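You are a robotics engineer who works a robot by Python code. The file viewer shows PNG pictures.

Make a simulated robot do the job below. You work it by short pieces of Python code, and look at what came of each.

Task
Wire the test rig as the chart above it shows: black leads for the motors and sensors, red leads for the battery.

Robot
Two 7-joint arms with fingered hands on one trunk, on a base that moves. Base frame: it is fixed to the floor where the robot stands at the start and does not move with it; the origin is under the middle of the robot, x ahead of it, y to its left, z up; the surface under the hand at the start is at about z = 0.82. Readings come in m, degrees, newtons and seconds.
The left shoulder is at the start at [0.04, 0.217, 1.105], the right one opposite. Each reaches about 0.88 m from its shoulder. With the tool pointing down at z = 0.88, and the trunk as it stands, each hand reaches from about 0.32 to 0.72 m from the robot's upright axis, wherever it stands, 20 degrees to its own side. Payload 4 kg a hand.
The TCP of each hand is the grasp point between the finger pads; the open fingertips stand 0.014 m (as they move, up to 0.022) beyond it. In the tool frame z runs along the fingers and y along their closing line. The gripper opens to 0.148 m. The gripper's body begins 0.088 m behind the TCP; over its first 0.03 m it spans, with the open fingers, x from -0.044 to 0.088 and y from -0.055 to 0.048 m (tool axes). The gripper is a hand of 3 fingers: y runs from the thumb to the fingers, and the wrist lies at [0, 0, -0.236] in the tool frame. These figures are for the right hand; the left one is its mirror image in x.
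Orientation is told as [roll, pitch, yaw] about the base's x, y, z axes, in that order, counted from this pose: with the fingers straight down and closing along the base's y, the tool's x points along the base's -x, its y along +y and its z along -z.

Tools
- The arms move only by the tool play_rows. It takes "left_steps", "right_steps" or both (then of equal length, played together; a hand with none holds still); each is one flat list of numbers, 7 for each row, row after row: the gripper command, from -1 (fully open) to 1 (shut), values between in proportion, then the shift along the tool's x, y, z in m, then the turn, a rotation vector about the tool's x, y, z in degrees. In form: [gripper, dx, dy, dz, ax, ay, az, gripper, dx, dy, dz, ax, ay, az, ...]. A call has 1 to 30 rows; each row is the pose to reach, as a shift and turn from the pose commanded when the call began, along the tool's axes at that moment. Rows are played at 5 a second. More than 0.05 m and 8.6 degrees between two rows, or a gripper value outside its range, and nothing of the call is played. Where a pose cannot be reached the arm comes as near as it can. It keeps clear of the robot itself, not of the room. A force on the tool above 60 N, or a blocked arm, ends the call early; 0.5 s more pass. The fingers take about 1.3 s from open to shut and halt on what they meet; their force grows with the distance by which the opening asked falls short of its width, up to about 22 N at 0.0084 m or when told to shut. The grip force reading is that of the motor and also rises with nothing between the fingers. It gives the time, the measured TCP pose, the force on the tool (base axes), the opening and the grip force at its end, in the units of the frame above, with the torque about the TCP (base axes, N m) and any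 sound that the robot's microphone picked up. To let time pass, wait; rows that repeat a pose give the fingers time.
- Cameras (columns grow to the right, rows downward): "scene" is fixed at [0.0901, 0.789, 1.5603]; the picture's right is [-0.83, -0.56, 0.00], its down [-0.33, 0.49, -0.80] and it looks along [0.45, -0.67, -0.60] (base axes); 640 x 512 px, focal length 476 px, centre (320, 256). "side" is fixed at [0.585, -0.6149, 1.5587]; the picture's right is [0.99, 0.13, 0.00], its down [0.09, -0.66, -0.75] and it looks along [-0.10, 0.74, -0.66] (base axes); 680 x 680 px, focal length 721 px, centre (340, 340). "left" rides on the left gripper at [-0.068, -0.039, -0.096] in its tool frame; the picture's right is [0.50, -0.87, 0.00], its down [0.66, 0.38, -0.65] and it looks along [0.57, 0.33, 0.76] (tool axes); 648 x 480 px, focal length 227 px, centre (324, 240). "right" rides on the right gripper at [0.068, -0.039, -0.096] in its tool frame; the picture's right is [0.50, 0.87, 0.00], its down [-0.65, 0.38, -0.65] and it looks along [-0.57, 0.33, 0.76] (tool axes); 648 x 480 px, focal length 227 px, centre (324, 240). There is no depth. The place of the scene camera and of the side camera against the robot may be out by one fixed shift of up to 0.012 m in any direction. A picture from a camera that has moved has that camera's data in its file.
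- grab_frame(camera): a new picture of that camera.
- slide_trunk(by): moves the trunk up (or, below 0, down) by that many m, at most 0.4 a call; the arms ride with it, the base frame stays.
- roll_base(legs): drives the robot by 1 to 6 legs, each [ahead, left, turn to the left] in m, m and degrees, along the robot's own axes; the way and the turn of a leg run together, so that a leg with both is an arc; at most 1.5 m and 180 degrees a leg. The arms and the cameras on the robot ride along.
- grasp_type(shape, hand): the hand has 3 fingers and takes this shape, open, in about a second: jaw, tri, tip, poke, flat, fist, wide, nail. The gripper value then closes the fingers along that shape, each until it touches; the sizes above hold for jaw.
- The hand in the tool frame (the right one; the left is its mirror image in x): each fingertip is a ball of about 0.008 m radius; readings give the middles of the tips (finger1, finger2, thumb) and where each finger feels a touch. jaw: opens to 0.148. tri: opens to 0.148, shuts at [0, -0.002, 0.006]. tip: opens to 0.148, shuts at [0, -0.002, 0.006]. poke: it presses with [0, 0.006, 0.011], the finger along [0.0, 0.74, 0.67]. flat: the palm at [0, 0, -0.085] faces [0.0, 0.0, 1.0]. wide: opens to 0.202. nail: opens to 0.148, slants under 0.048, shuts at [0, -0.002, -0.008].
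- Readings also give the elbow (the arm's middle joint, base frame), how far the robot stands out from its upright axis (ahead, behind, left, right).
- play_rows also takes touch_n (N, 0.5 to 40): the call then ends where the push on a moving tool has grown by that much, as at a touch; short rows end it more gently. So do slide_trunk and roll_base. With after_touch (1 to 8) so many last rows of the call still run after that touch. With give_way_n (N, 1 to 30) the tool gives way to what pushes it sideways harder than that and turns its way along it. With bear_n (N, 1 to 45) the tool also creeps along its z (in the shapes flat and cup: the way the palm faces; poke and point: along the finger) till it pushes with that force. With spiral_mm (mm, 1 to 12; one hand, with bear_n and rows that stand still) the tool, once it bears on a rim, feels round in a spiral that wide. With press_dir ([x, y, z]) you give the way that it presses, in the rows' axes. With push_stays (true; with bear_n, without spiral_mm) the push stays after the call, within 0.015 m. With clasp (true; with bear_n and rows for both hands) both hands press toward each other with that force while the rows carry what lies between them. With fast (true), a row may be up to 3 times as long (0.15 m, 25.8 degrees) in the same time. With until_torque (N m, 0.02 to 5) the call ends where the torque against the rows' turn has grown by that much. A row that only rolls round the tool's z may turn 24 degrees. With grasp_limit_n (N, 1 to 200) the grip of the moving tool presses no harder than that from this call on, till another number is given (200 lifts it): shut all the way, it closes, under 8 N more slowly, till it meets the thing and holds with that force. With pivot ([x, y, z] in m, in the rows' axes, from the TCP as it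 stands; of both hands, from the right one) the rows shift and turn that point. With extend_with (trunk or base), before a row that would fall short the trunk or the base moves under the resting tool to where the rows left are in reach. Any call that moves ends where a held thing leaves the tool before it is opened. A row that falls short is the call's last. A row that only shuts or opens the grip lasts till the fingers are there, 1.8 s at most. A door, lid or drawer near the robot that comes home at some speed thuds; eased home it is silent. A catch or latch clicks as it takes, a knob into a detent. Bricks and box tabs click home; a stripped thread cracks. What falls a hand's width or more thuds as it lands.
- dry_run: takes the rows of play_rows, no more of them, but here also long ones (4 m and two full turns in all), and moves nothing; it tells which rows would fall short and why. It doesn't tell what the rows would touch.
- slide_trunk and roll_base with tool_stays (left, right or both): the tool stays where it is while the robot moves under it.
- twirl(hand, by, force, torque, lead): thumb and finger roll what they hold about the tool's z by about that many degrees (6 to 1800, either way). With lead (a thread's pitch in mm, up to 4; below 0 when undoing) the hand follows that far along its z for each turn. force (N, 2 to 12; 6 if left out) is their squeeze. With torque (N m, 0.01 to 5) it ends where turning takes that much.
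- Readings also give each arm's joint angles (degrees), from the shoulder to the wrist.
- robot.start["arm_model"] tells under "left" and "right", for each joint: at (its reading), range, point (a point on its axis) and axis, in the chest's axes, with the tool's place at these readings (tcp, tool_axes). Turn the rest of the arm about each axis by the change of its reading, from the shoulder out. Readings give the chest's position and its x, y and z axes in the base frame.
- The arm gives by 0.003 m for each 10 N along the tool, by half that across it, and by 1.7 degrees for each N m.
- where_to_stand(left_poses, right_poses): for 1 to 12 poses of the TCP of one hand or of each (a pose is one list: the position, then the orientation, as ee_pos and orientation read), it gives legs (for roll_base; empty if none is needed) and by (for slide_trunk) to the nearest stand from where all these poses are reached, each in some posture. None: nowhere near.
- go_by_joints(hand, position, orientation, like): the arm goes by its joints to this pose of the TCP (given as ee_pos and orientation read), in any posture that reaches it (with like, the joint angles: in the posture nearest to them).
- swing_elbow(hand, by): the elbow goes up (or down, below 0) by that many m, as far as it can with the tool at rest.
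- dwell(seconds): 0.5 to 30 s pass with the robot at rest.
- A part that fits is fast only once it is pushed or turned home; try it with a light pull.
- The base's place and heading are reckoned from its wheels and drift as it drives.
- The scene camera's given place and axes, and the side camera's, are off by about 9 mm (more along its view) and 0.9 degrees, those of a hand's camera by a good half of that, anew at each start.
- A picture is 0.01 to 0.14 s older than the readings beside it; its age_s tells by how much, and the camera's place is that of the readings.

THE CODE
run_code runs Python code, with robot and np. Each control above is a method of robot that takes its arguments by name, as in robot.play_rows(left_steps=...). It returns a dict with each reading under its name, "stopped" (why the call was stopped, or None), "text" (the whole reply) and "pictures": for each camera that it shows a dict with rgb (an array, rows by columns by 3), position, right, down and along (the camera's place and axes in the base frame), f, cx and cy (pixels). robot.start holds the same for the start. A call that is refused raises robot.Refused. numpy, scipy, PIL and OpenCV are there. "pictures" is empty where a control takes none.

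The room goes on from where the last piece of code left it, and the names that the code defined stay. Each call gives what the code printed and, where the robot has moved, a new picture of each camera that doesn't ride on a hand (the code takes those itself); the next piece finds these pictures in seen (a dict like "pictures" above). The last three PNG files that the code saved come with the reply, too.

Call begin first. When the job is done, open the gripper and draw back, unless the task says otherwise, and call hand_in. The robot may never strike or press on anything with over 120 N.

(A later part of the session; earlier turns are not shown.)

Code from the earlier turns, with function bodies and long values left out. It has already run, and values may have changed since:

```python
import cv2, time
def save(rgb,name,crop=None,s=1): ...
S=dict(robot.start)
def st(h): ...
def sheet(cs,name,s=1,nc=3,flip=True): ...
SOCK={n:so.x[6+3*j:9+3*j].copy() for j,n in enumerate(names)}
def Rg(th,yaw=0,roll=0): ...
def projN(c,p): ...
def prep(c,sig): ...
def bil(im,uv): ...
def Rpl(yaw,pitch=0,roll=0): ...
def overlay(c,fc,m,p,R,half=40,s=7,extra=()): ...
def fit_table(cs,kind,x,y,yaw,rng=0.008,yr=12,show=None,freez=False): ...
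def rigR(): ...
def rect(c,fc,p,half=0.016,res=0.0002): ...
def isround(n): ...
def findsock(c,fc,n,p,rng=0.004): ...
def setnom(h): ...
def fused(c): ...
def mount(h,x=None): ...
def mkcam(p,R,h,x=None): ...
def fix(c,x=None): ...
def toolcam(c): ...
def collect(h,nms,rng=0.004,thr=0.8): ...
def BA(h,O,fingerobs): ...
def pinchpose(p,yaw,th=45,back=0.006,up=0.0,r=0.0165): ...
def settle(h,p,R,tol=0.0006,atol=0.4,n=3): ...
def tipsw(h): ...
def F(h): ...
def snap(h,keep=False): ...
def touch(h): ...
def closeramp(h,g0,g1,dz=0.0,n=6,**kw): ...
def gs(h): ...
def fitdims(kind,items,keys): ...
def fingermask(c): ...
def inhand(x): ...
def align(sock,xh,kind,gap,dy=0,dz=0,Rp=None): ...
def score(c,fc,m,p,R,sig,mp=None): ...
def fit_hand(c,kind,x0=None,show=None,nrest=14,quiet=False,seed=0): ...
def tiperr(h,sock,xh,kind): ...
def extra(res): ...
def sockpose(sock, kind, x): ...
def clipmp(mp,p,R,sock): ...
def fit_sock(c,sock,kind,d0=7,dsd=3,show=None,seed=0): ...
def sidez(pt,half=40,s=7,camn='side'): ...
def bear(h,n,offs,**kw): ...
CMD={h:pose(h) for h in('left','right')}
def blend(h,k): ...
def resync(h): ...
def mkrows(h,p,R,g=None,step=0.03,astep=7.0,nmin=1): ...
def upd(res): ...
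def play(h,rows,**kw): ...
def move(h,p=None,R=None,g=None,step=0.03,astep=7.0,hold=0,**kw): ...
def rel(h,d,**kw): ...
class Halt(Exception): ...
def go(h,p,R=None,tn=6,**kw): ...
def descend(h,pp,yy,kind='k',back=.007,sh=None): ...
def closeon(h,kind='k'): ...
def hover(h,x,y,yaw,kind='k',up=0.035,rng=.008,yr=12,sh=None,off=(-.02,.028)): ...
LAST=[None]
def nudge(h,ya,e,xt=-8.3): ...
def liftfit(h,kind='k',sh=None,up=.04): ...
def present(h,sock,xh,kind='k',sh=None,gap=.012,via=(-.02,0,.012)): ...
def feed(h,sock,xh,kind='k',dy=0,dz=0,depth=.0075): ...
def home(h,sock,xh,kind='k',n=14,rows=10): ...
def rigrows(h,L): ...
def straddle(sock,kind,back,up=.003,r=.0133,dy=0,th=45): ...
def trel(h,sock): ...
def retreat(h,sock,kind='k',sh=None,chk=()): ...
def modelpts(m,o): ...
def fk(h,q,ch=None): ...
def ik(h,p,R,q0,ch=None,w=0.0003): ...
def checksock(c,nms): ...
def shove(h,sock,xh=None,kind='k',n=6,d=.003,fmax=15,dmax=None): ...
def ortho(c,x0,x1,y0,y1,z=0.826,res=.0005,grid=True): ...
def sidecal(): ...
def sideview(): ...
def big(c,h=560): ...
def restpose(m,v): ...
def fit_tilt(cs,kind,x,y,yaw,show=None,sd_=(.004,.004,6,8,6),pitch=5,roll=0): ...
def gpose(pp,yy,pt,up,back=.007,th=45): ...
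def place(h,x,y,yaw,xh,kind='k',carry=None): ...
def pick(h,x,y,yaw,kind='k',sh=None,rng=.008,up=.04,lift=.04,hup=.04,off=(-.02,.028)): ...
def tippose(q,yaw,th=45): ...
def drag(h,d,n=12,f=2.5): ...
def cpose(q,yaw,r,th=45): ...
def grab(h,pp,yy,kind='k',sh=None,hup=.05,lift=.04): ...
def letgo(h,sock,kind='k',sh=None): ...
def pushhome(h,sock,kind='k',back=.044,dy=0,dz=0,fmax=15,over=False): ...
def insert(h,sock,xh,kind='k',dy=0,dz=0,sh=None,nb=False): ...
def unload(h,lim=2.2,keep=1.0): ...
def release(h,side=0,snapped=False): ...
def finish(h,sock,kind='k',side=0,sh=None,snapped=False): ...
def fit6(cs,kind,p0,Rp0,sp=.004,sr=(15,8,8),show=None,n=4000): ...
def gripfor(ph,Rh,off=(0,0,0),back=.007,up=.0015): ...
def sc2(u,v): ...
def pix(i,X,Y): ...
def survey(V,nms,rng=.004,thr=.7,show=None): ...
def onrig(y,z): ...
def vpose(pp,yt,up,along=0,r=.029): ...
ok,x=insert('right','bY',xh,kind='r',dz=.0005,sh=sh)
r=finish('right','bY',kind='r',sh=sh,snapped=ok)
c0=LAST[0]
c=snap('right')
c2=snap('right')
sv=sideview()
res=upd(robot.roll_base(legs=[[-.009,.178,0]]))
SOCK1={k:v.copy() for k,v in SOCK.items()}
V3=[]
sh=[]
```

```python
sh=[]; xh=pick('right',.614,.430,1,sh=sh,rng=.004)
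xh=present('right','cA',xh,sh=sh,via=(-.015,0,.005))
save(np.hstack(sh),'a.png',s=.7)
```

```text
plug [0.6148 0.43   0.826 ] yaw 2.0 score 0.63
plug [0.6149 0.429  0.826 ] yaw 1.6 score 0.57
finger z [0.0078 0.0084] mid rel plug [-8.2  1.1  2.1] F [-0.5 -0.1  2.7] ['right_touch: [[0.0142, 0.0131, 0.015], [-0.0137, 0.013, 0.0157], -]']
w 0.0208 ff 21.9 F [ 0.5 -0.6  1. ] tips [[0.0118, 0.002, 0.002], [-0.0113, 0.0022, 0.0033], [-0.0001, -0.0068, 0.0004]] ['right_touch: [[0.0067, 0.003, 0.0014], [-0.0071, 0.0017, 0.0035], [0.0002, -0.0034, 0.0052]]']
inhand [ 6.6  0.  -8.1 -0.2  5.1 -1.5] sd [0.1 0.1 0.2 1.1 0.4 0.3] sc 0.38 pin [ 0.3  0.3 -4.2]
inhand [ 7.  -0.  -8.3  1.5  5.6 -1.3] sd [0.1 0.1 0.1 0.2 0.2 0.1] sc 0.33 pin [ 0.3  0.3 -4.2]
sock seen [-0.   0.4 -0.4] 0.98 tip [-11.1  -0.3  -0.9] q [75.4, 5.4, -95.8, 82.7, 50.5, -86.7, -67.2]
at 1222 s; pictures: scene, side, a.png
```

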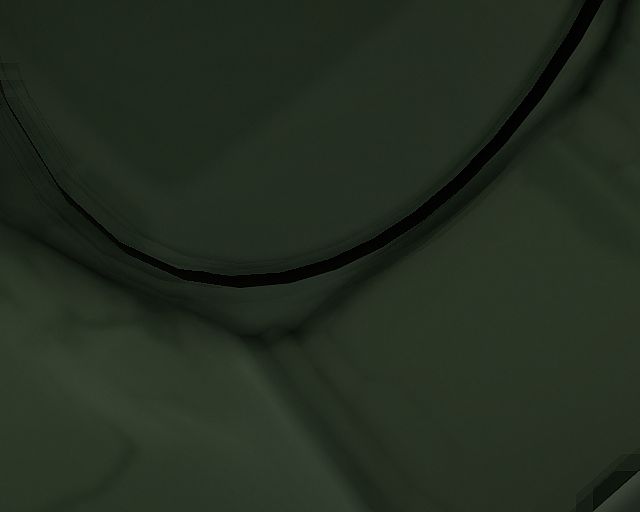

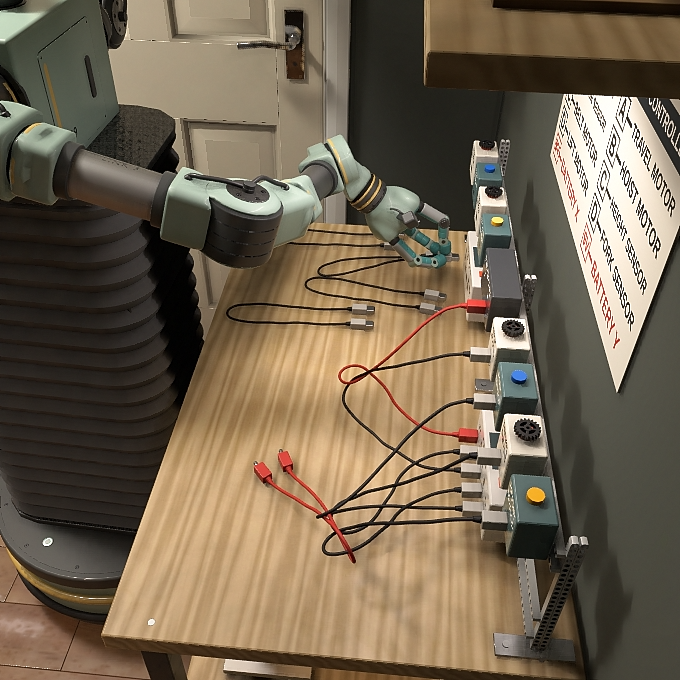

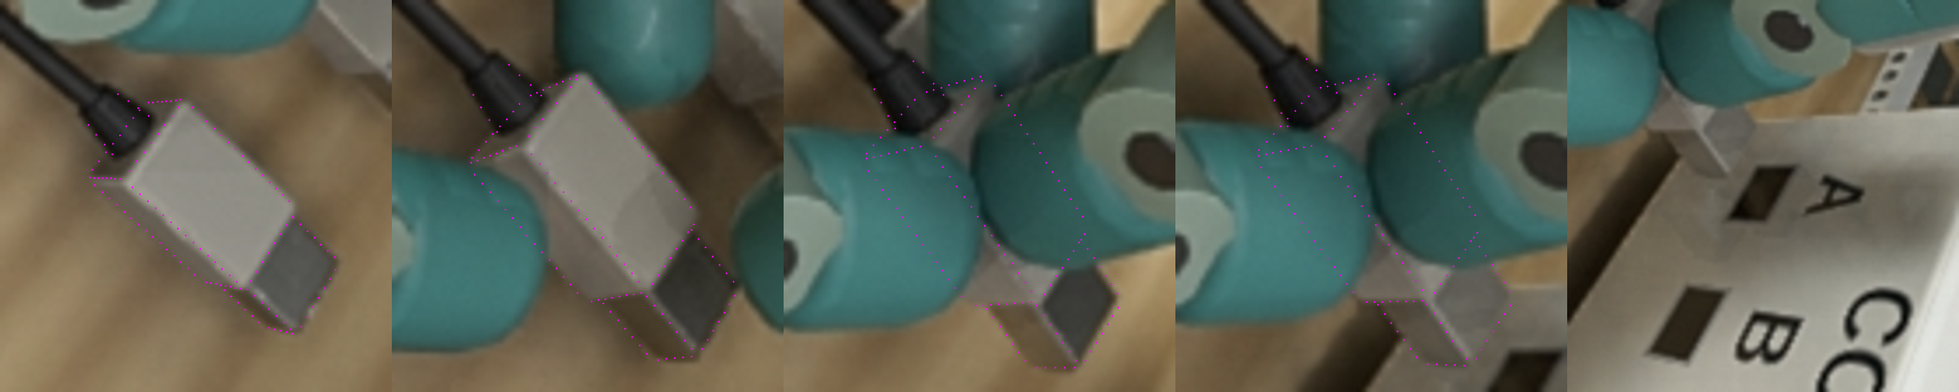

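```python
sh=[]; ok,x=insert('right','cA',xh,dy=.0003,dz=0,sh=sh); print(ok,x)
if ok or x[0]>4:
    print(finish('right','cA',sh=sh,snapped=ok))
save(np.hstack([big(LAST[0])]+sh),'b.png',s=.8)
```

```text
fed [4.7 0.1 0.4] F [-3.6 -0.1 -0.4] free
  shove [6.3 0.4 0.9] [-4.9  0.   0.9] 0.0196
  shove [ 9.3  1.  -0.5] [-8.4 -1.1  0.9] 0.0208
>> heard: snap
  shove [13.   0.7 -0. ] [-6.1 -0.2  1.2] 0.0207
insock cA [10.9  0.4  0.5  0.5 -1.7 -1.5] sd [0.1 0.1 0.1 0.1 0.4 0.3] sc 0.33
True [10.9314  0.4448  0.4933  0.4951 -1.713  -1.4504]
unloaded F [-2.6  0.4 -0.5]
w 0.026 ff 0.1 F [ 0.2 -0.5  0.1] tips [[0.016, 0.008, 0.0045], [-0.0159, 0.0075, 0.005], [-0.0008, -0.0166, 0.0042]] []
straddle [[-34.4, -9.8, 3.3], [-35.1, 7.7, 4.6], [-23.2, -1.3, 15.8]] [ 0.3 -1.3  0.5]
  shove [-32.4   0.5   1.2] [0.4 0.4 0.8] 0.0057
  shove [-31.8   0.1   2. ] [-2.1 -0.6  0.5] 0.0052
  shove [-30.3   1.8   1.9] [-5.7 -0.4  0.2] 0.0058
  shove [-29.3   2.4   2. ] [-10.9  -1.8   0.3] 0.0058
insock cA [11.6 -0.7 -0.4  1.8  0.7  0.3] sd [0.  0.  0.  0.1 0.1 0.1] sc 0.71
(True, array([11.5994, -0.6507, -0.3947,  1.8222,  0.673 ,  0.2542]))
at 1247 s; pictures: scene, side, b.png
```

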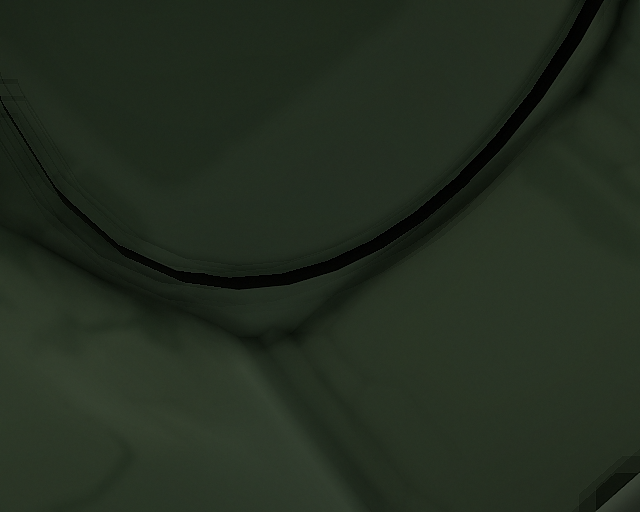

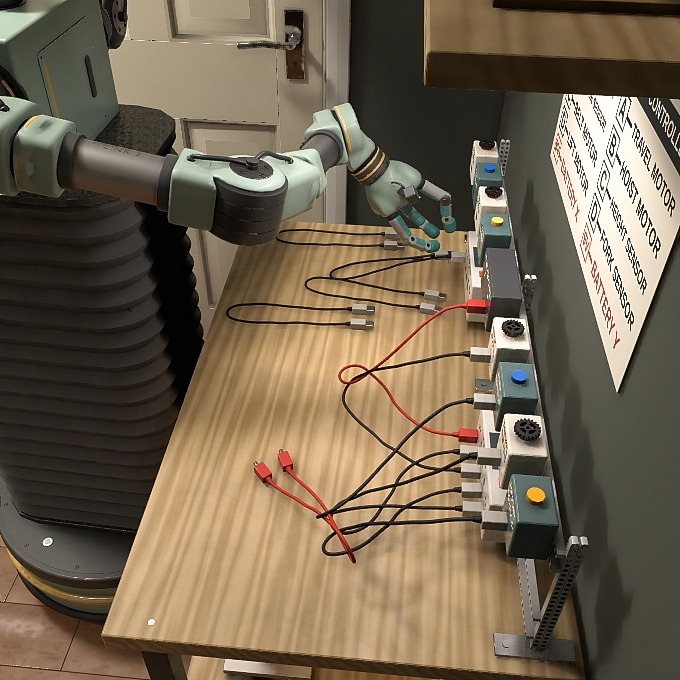

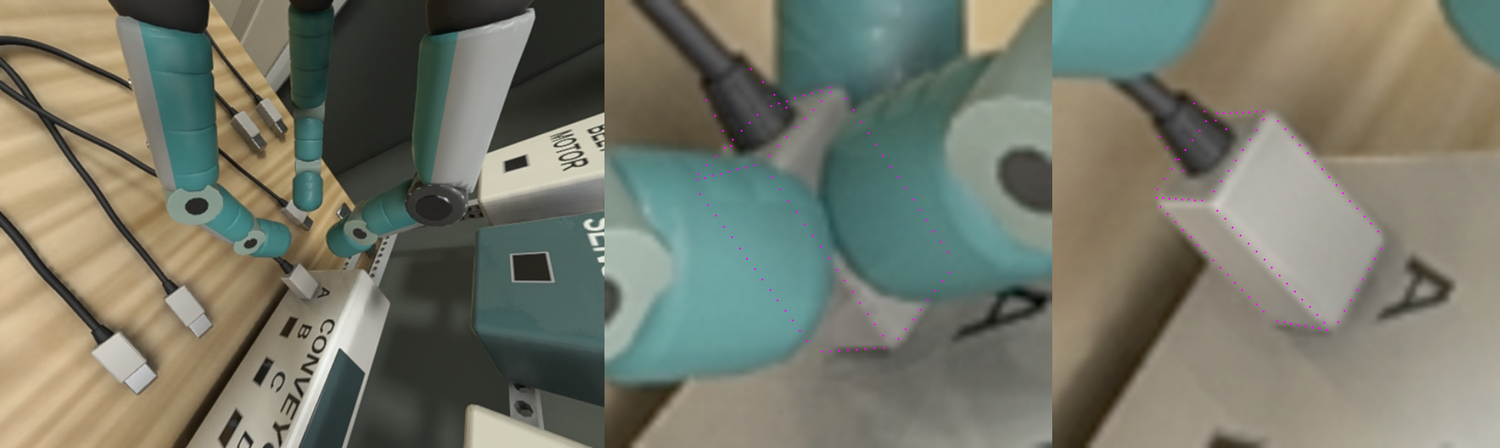

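```python
def look(x,y,z=.95,th=40,yaw=2,reg=(.40,.70,.20,.58),res=.0006):
    go('right',np.array([x,y,z]),Rg(th,yaw),hold=2,g=.65); c=snap('right'); LAST[0]=c
    return np.hstack([big(c,500),cv2.resize(ortho(c,*reg,res=res),None,fx=1,fy=1)[:500]])
rel('right',[-.03,0,.03],touch_n=5)
im=look(.59,.515,.95); save(im,'c.png')
```

```text
at 1254 s; pictures: scene, side, c.png
```

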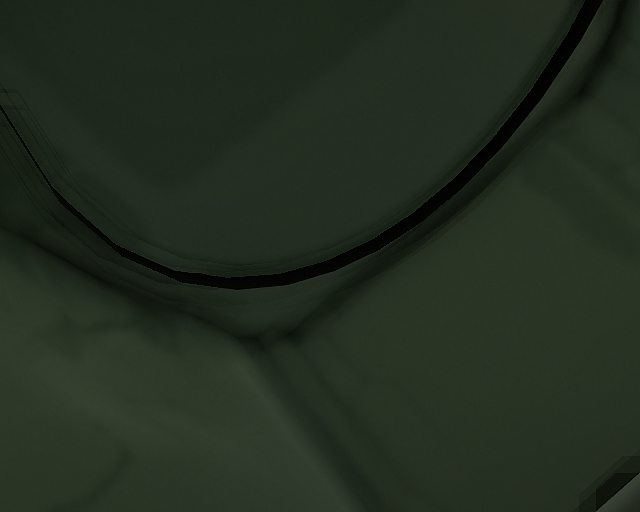

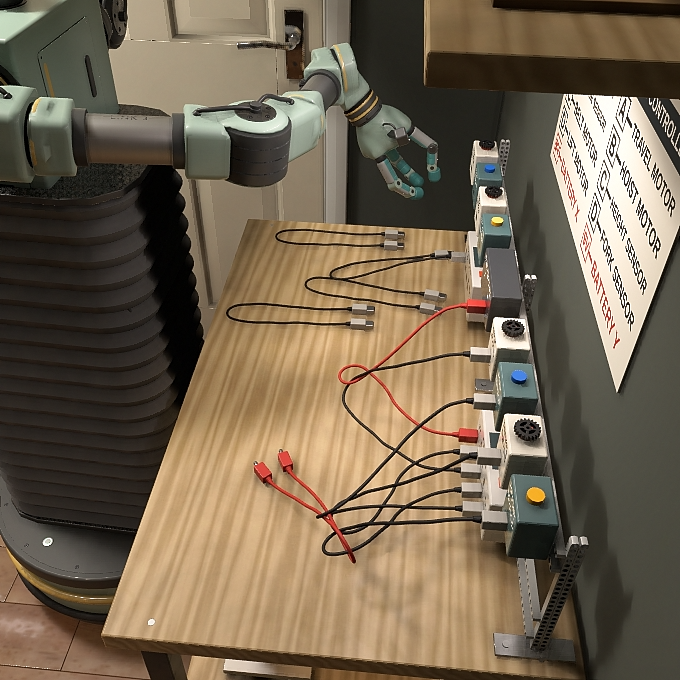

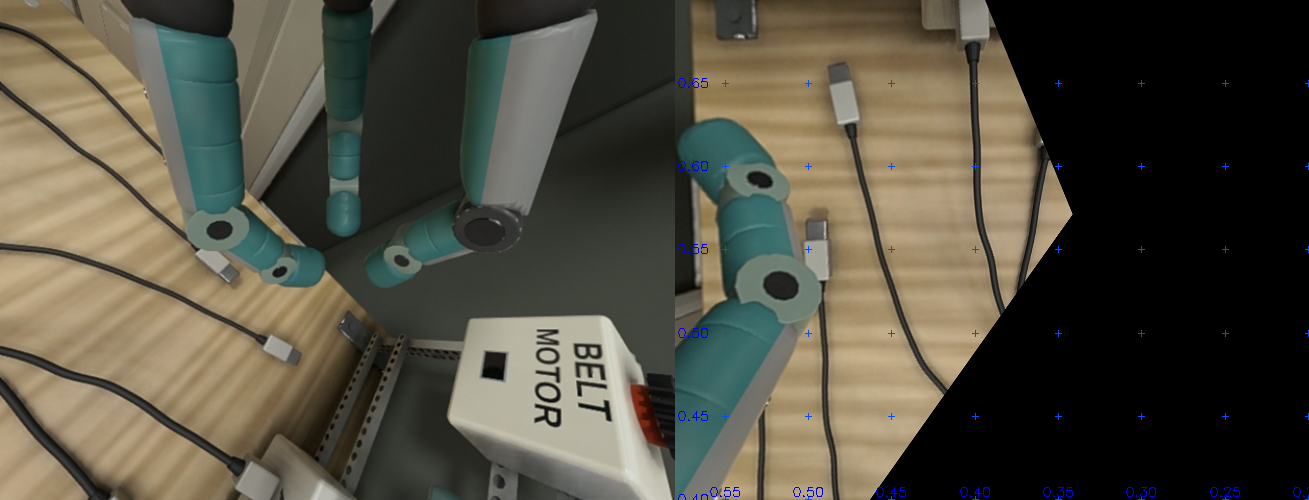

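```python
go('right',np.array([.59,.375,.94]),Rg(45,0))
sh=[]; xh=pick('right',.622,.355,-6,sh=sh,rng=.004,off=(-.02,.012),hup=.05)
xh=present('right','cB',xh,sh=sh,via=(-.012,-.008,.005))
save(np.hstack(sh),'a.png',s=.7); save(big(LAST[0]),'b.png')
```

```text
plug [0.6237 0.3549 0.826 ] yaw -8.0 score 0.48
plug [0.6234 0.3549 0.826 ] yaw -9.1 score 0.48
finger z [0.0077 0.0072] mid rel plug [-8.1 -0.2  1.5] F [1.2 0.1 1.8] ['right_touch: [[0.0147, 0.0126, 0.0149], [-0.0143, 0.0133, 0.0156], -]']
w 0.0141 ff 21.7 F [0.  0.5 1. ] tips [[0.0116, 0.0034, 0.0038], [-0.0124, 0.0031, 0.0045], [0.0002, -0.0036, 0.0008]] ['right_touch: [[0.0066, 0.003, 0.0034], [-0.0067, 0.0028, 0.0046], [-0.0001, -0.0007, 0.0052]]']
inhand [  7.6   0.  -10.3   2.7   6.5  -1.9] sd [0.2 0.1 0.1 0.3 1.1 0.5] sc 0.38 pin [ 0.6  0.4 -5.2]
inhand [  7.5   0.1 -10.5   2.    7.5  -1.3] sd [0.2 0.1 0.2 0.4 0.9 0.7] sc 0.35 pin [ 0.6  0.4 -5.2]
sock seen [-0.   0.2  0.6] 0.98 tip [-10.9  -0.   -0.5] q [76.0, 8.7, -97.0, 86.5, 50.2, -88.6, -67.2]
at 1277 s; pictures: scene, side, a.png, b.png
```

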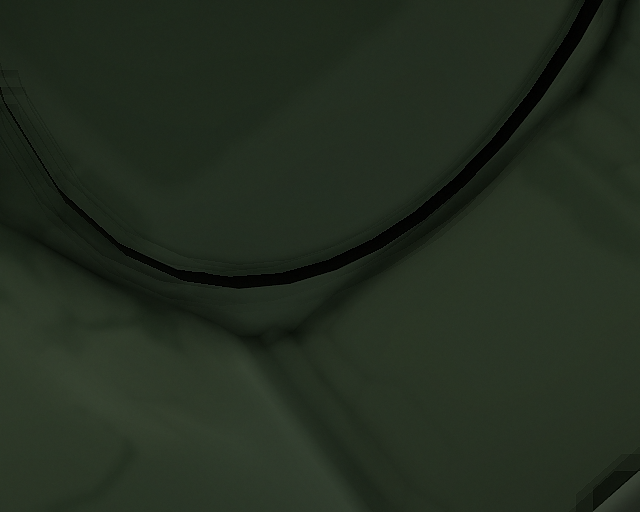

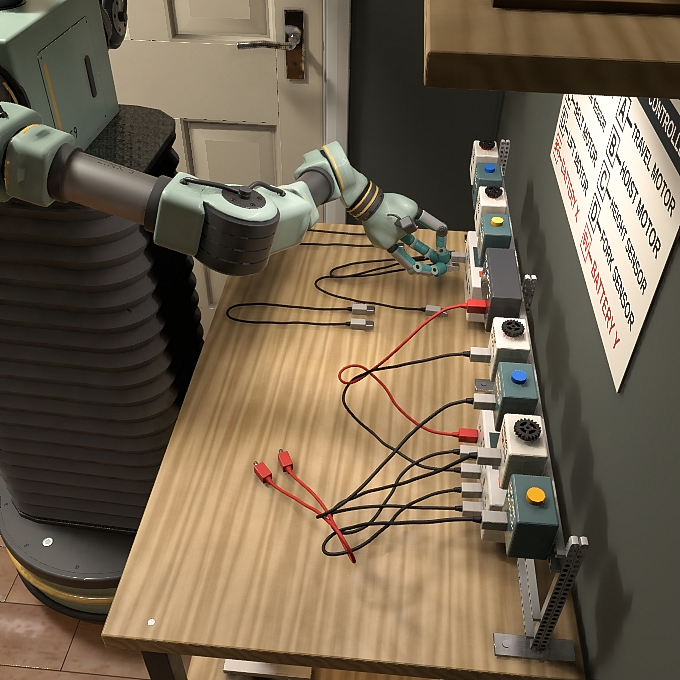

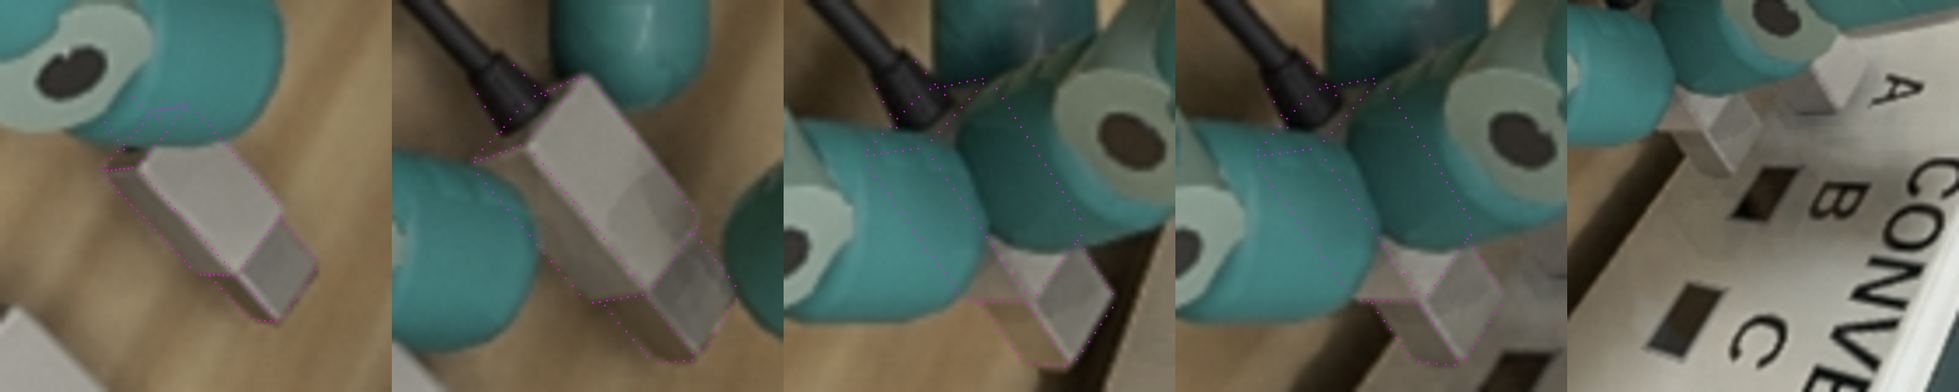

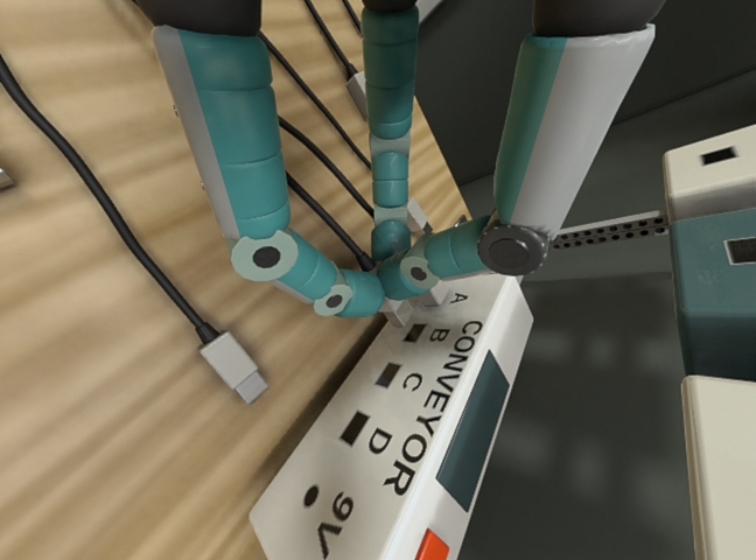

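```python
sh=[]; ok,x=insert('right','cB',xh,dy=.0002,dz=.0004,sh=sh,nb=True); print(ok,x)
if ok or x[0]>4:
    print(finish('right','cB',side=-1,sh=sh,snapped=ok))
save(np.hstack([big(LAST[0])]+sh),'c.png',s=.8)
```

```text
fed [2.4 0.  1.4] F [-1.5 -0.4  0.2] stop
  shove [ 3.6 -0.3 -0. ] [-6.3 -1.6  1.3] 0.0136
insock cB [ 3.2 -0.4 -0.2  1.6  0.2 -1.7] sd [0.2 0.1 0.1 0.2 1.7 1.3] sc 0.33
False [ 3.2441 -0.4227 -0.2482  1.6498  0.1731 -1.7004]
at 1281 s; pictures: scene, side, c.png
```

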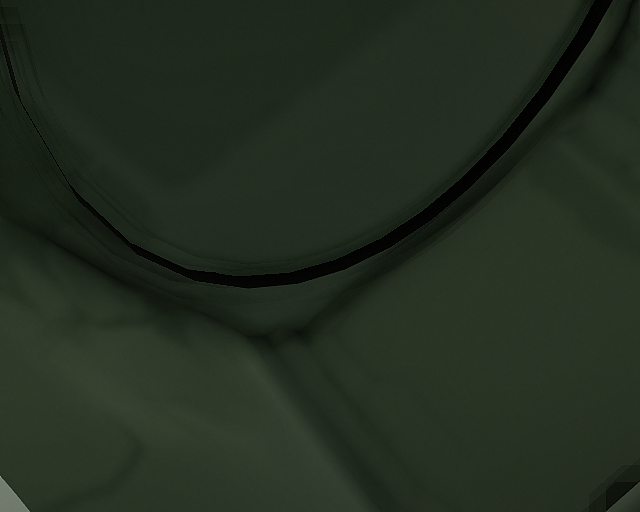

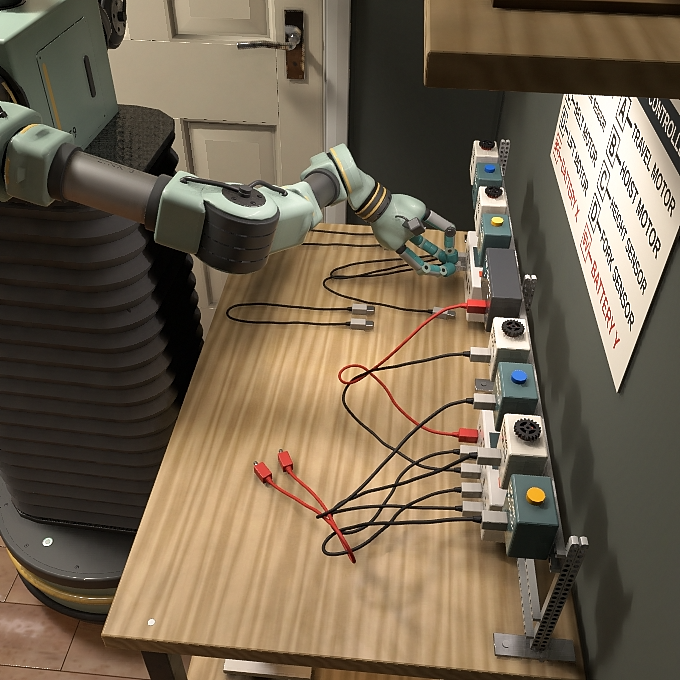

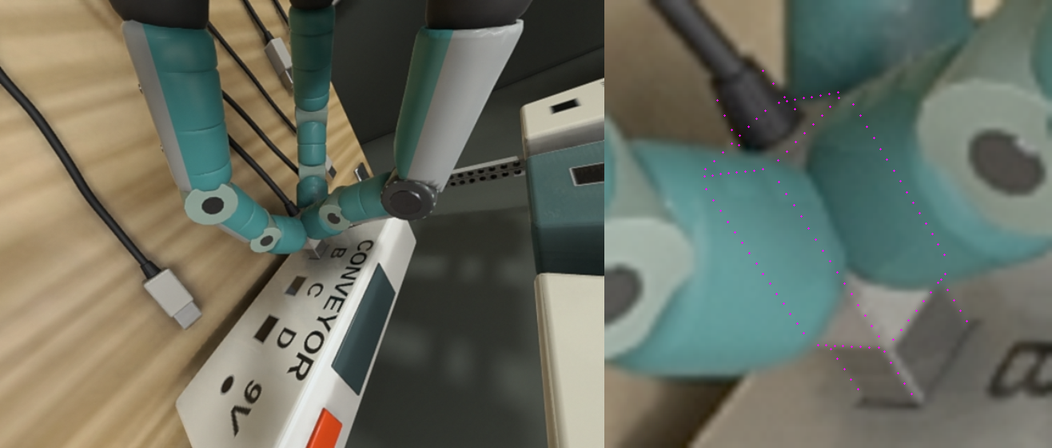

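```python
gs('right'); print(trel('right','cB'))
ok=shove('right','cB',xh,n=2,d=.002,fmax=10,dmax=5.5); gs('right')
sh=[]; c=snap('right'); x=fit_sock(c,'cB','k',d0=4.5,dsd=2,show=sh); save(np.hstack([big(c)]+sh),'a.png',s=.8)
```

```text
w 0.0136 ff 22.2 F [-6.3 -1.6  1.3] tips [[0.0116, 0.0034, 0.0038], [-0.0124, 0.0031, 0.0045], [0.0002, -0.0036, 0.0008]] ['right_touch: [[0.0072, 0.0028, 0.0038], [-0.0069, 0.003, 0.0028], [0.0001, -0.0004, 0.005]]']
[[-27.2 -11.7   5.5]
 [-27.   12.3   4.5]
 [-25.6  -0.   12.5]]
  shove [4.5 1.2 0.8] [-5.4 -1.   0.8] 0.0138
  shove [ 6.9 -0.3 -0.3] [-7.9 -2.7  1.7] 0.0136
w 0.0136 ff 22.7 F [-7.9 -2.7  1.7] tips [[0.0116, 0.0034, 0.0038], [-0.0122, 0.0043, 0.0039], [0.0006, -0.0037, 0.0015]] ['right_touch: [[0.0074, 0.0031, 0.0044], [-0.0089, 0.0043, 0.0025], [-0.0003, 0.0005, 0.0062]]']
insock cB [ 5.1 -0.5 -0.   0.6 -2.8 -3.1] sd [0.5 0.1 0.1 0.5 1.4 1.2] sc 0.33
at 1282 s; pictures: scene, side, a.png
```

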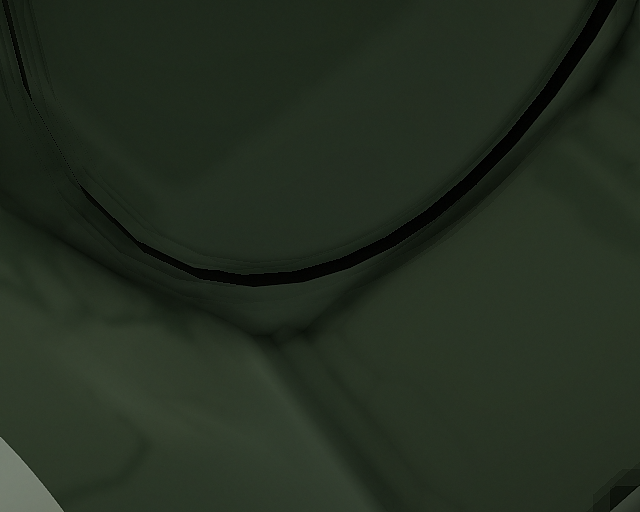

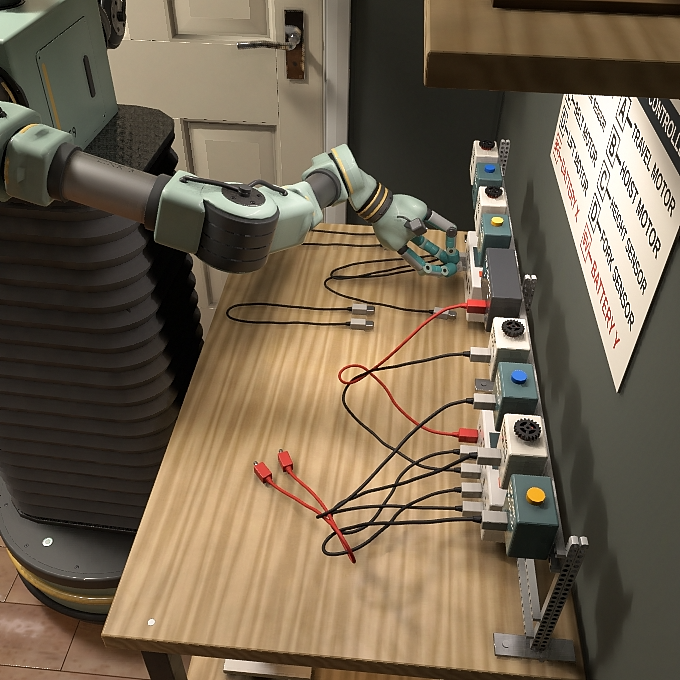

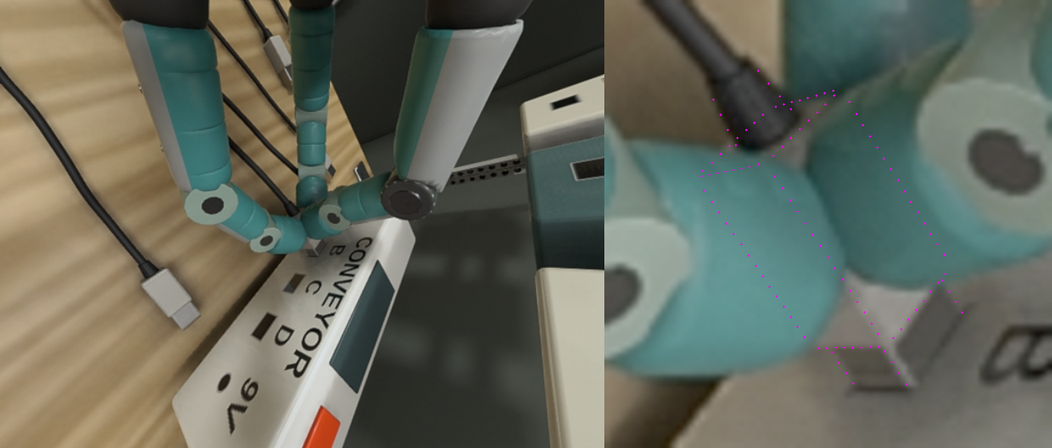

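```python
sh=[]; print(finish('right','cB',side=-1,sh=sh,snapped=False))
save(np.hstack([big(LAST[0])]+sh),'b.png',s=.8)
save(ortho(LAST[0],.50,.70,.25,.52,res=.0005),'c.png')
```

```text
unloaded F [-2.9  0.1  0.3]
w 0.0199 ff 0.0 F [-0.4  0.3 -0.3] tips [[0.015, 0.0087, 0.0059], [-0.0164, 0.0092, 0.0058], [-0.0002, -0.0185, 0.006]] []
insock cB [ 4.9 -0.5 -0.   3.8 -1.2  3.7] sd [0.1 0.  0.  0.2 0.2 0.2] sc 0.55
straddle [[-42.1, -8.5, 1.6], [-41.7, 9.4, 2.7], [-29.8, -0.0, 13.0]] [-0.2  0.8 -0.4]
  shove [-39.   -0.3   2.6] [-0.2 -0.5  0.9] 0.0067
  shove [-34.7   0.5   2. ] [-2.7 -0.3  0. ] 0.0065
  shove [-34.4   0.2   2.4] [-5.7 -0.3  0.6] 0.0063
  shove [-33.    1.5   3. ] [-8.8 -0.1  1.2] 0.006
>> heard: snap
  shove [-29.2   1.2   3.7] [-7.2 -0.4  1.1] 0.0069
insock cB [11.8  0.2  0.4  1.7  0.2  0.3] sd [0.  0.1 0.1 0.1 0.2 0.4] sc 0.70
(True, array([11.7908,  0.1948,  0.3945,  1.7017,  0.2039,  0.3259]))
at 1302 s; pictures: scene, side, b.png, c.png
```

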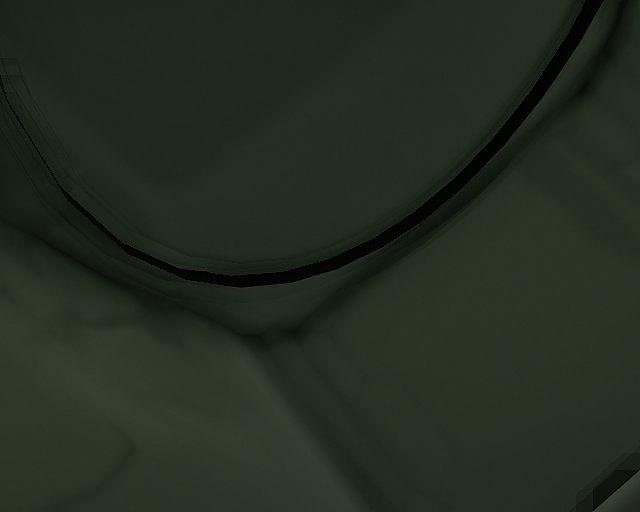

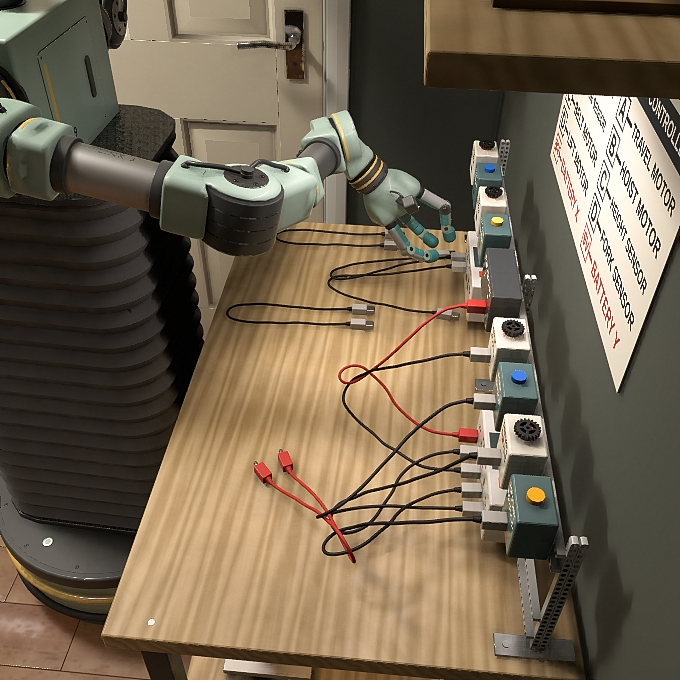

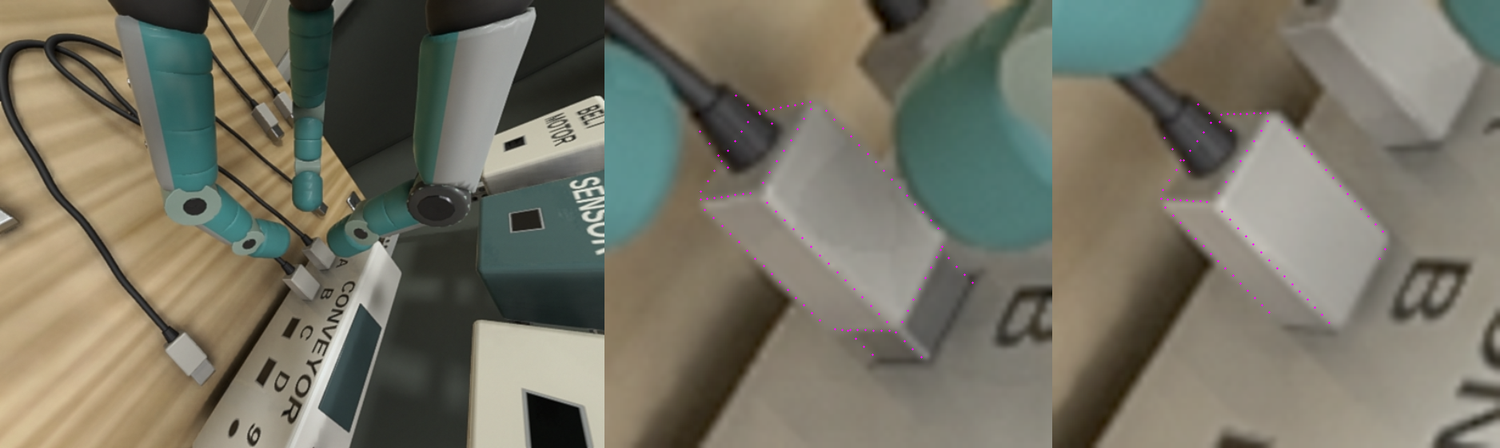

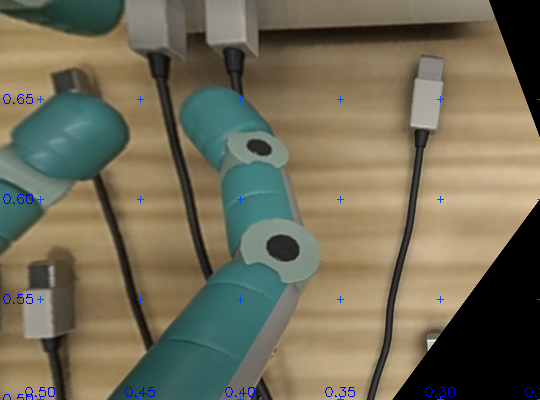

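```python
rel('right',[-.02,0,.015],touch_n=5)
go('right',np.array([.61,.33,.91]),Rg(45,-5))
sh=[]; xh=pick('right',.646,.307,-6,sh=sh,rng=.004,off=(-.025,.022),hup=.04,lift=.025)
place('right',.63,.222,-8,xh)
c=snap('right'); LAST[0]=c; PB=fit_table([c],'k',.63,.222,-20,rng=.008,yr=18,show=sh)
save(np.hstack(sh),'a.png',s=.7); save(ortho(sideview(),.30,.72,.1,.58,res=.0006),'b.png')
```

```text
plug [0.6452 0.3076 0.826 ] yaw -7.5 score 0.59
plug [0.6454 0.3078 0.826 ] yaw -8.2 score 0.48
finger z [0.0089 0.0094] mid rel plug [-8.8 -0.4  3.1] F [ 0.1 -0.6  2. ] ['right_touch: [[0.0143, 0.0133, 0.015], [-0.0134, 0.0139, 0.0151], -]']
w 0.0197 ff 21.9 F [-0.2 -0.3  0.6] tips [[0.0122, 0.0021, 0.0027], [-0.0126, 0.0032, 0.0027], [0.0003, -0.0058, 0.0006]] ['right_touch: [[0.0068, 0.002, 0.0035], [-0.007, 0.003, 0.0014], [0.0008, -0.0026, 0.0047]]']
inhand [ 8.5 -0.2 -8.4  2.1  6.3  0.2] sd [0.2 0.2 0.2 0.2 1.4 0.8] sc 0.29 pin [-0.4 -0.1 -4.3]
F [ 0.5 -0.7  0.3]
w 0.0336 ff 0.0 F [-0.2 -2.8  7.4] tips [[0.0207, 0.012, 0.0065], [-0.0195, 0.0108, 0.0049], [-0.0005, -0.0249, 0.0063]] ['right_touch: [[0.0212, 0.0174, 0.0131], [-0.0227, 0.0178, 0.0101], -]']
plug [0.6317 0.2231 0.826 ] yaw -25.2 score 0.52
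at 1331 s; pictures: scene, side, a.png, b.png
```

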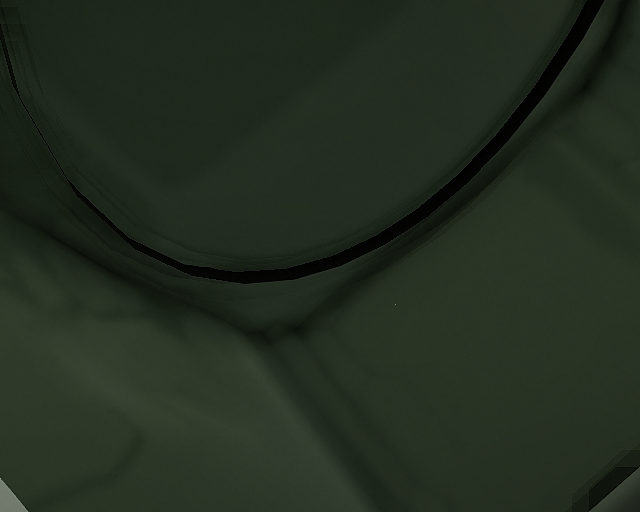

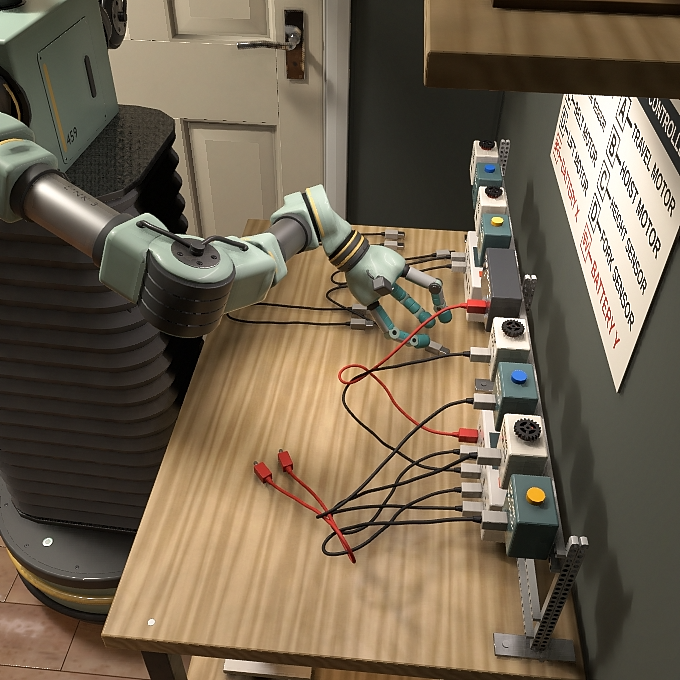

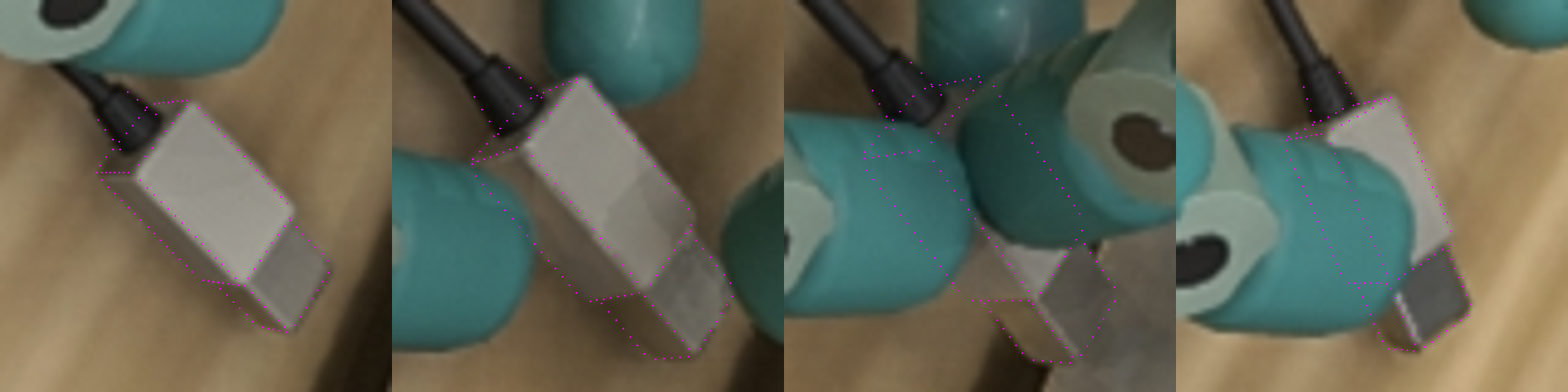

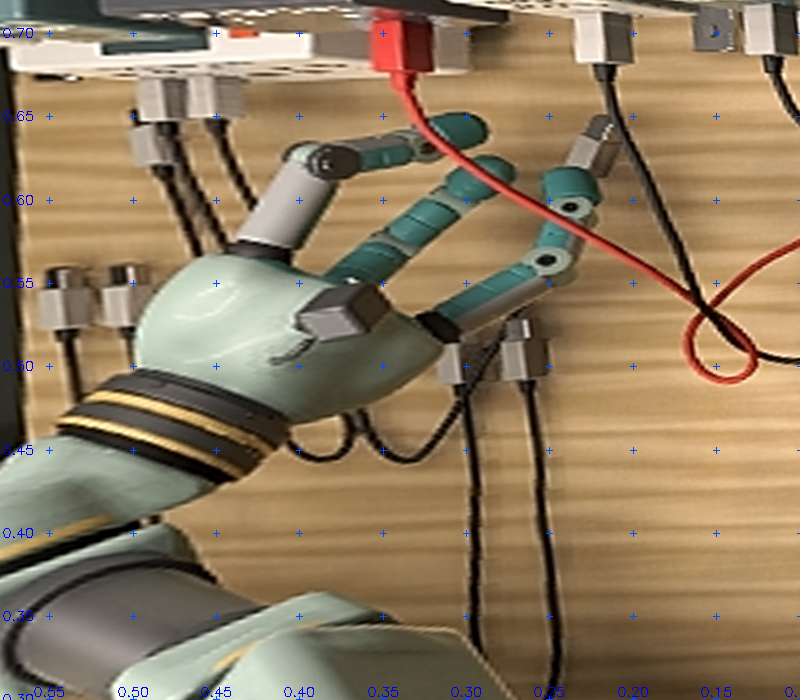

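```python
rel('right',[-.01,.02,.03],touch_n=5)
im=look(.50,.335,.94,reg=(.38,.66,.18,.50),res=.00056); save(im,'c.png'); st('right')
```

```text
right p [np.float64(0.5007136904055213), np.float64(0.33605914125459124), np.float64(0.9394578369001354)] o [np.float64(-40.16820884464706), np.float64(0.012128987777212757), np.float64(91.75358902545563)] F [0.6, 0.9, -0.2] w 0.0263 ff 0.0 q [83.8, 18.0, -93.4, 118.6, 80.9, -115.7, -43.5] el [0.3662, 0.0534, 1.1359]
at 1339 s; pictures: scene, side, c.png
```

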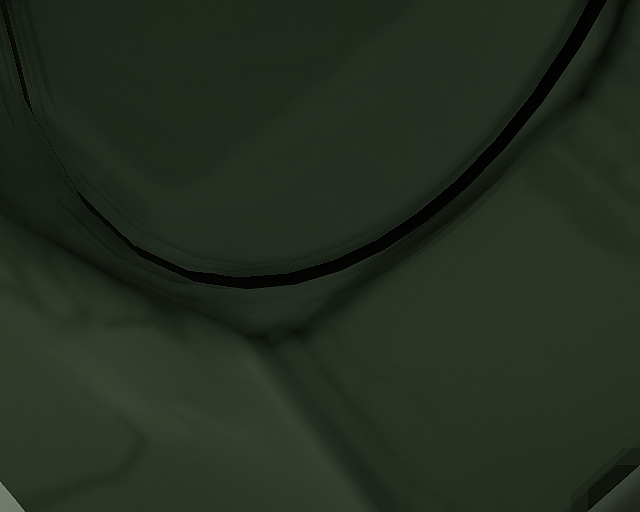

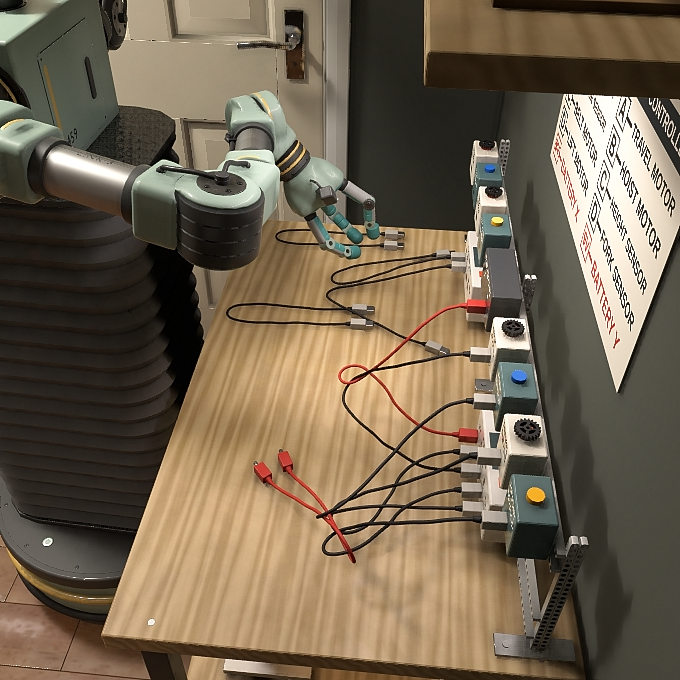

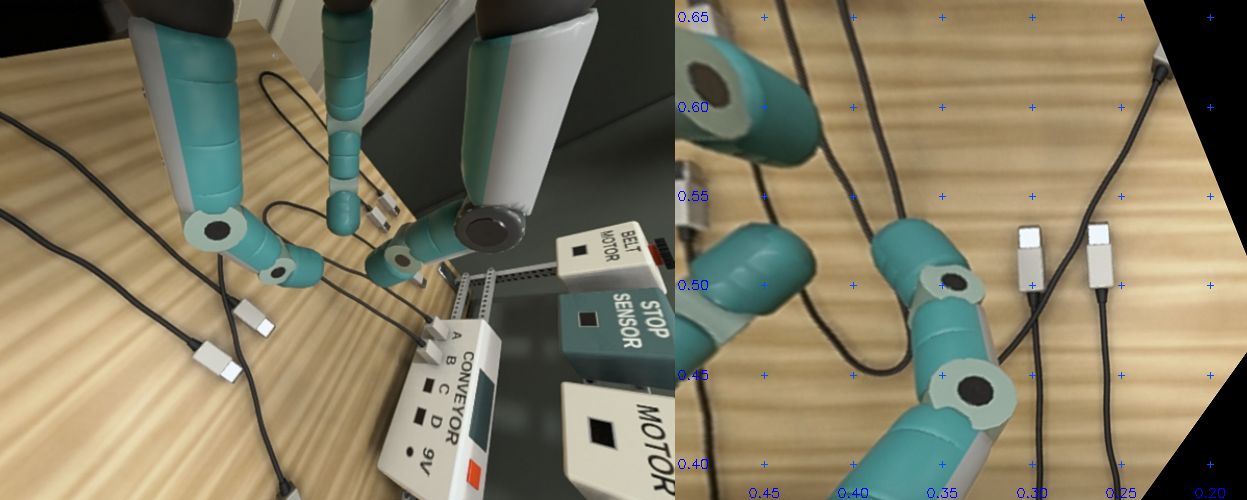

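```python
go('right',np.array([.59,.26,.91]),Rg(45,-20))
sh=[]; xh=pick('right',PB[0][0],PB[0][1],PB[1],sh=sh,rng=.004,off=(-.02,.025),hup=.04,lift=.05)
go('right',np.array([.58,.225,.905]),Rg(45,-20),tn=4,step=.012)
go('right',np.array([.515,.20,.895]),Rg(45,-25),tn=4,step=.012)
place('right',.52,.19,-25,xh)
rel('right',[0,.02,.02],touch_n=5)
im=look(.48,.30,.95,reg=(.38,.66,.14,.46),res=.00056); save(im,'a.png')
```

```text
plug [0.6318 0.2224 0.826 ] yaw -24.3 score 0.72
plug [0.6316 0.2238 0.826 ] yaw -26.0 score 0.51
finger z [0.0088 0.0087] mid rel plug [-8.4 -0.7  2.7] F [0.2 0.5 1.8] ['right_touch: [[0.015, 0.0132, 0.0147], [-0.0144, 0.0132, 0.0151], -]']
w 0.0194 ff 21.9 F [ 0.1 -0.1  0.1] tips [[0.0121, 0.002, 0.0033], [-0.0114, 0.0029, 0.0031], [0.0004, -0.0065, -0.0007]] ['right_touch: [[0.007, 0.0022, 0.004], [-0.0067, 0.0032, 0.0031], [0.0009, -0.0034, 0.0044]]']
inhand [ 6.4  0.3 -8.5 -0.5  5.4 -0.2] sd [0.2 0.1 0.2 0.8 0.6 0.5] sc 0.39 pin [ 0.4  0.4 -3.7]
F [-0.4  0.4 -0.9]
w 0.0337 ff 0.2 F [ 0.2 -0.3  7.1] tips [[0.0212, 0.0123, 0.0052], [-0.0208, 0.0118, 0.006], [0.0003, -0.0255, 0.0057]] ['right_touch: [[0.0239, 0.0185, 0.0109], [-0.0228, 0.0177, 0.011], -]']
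at 1381 s; pictures: scene, side, a.png
```

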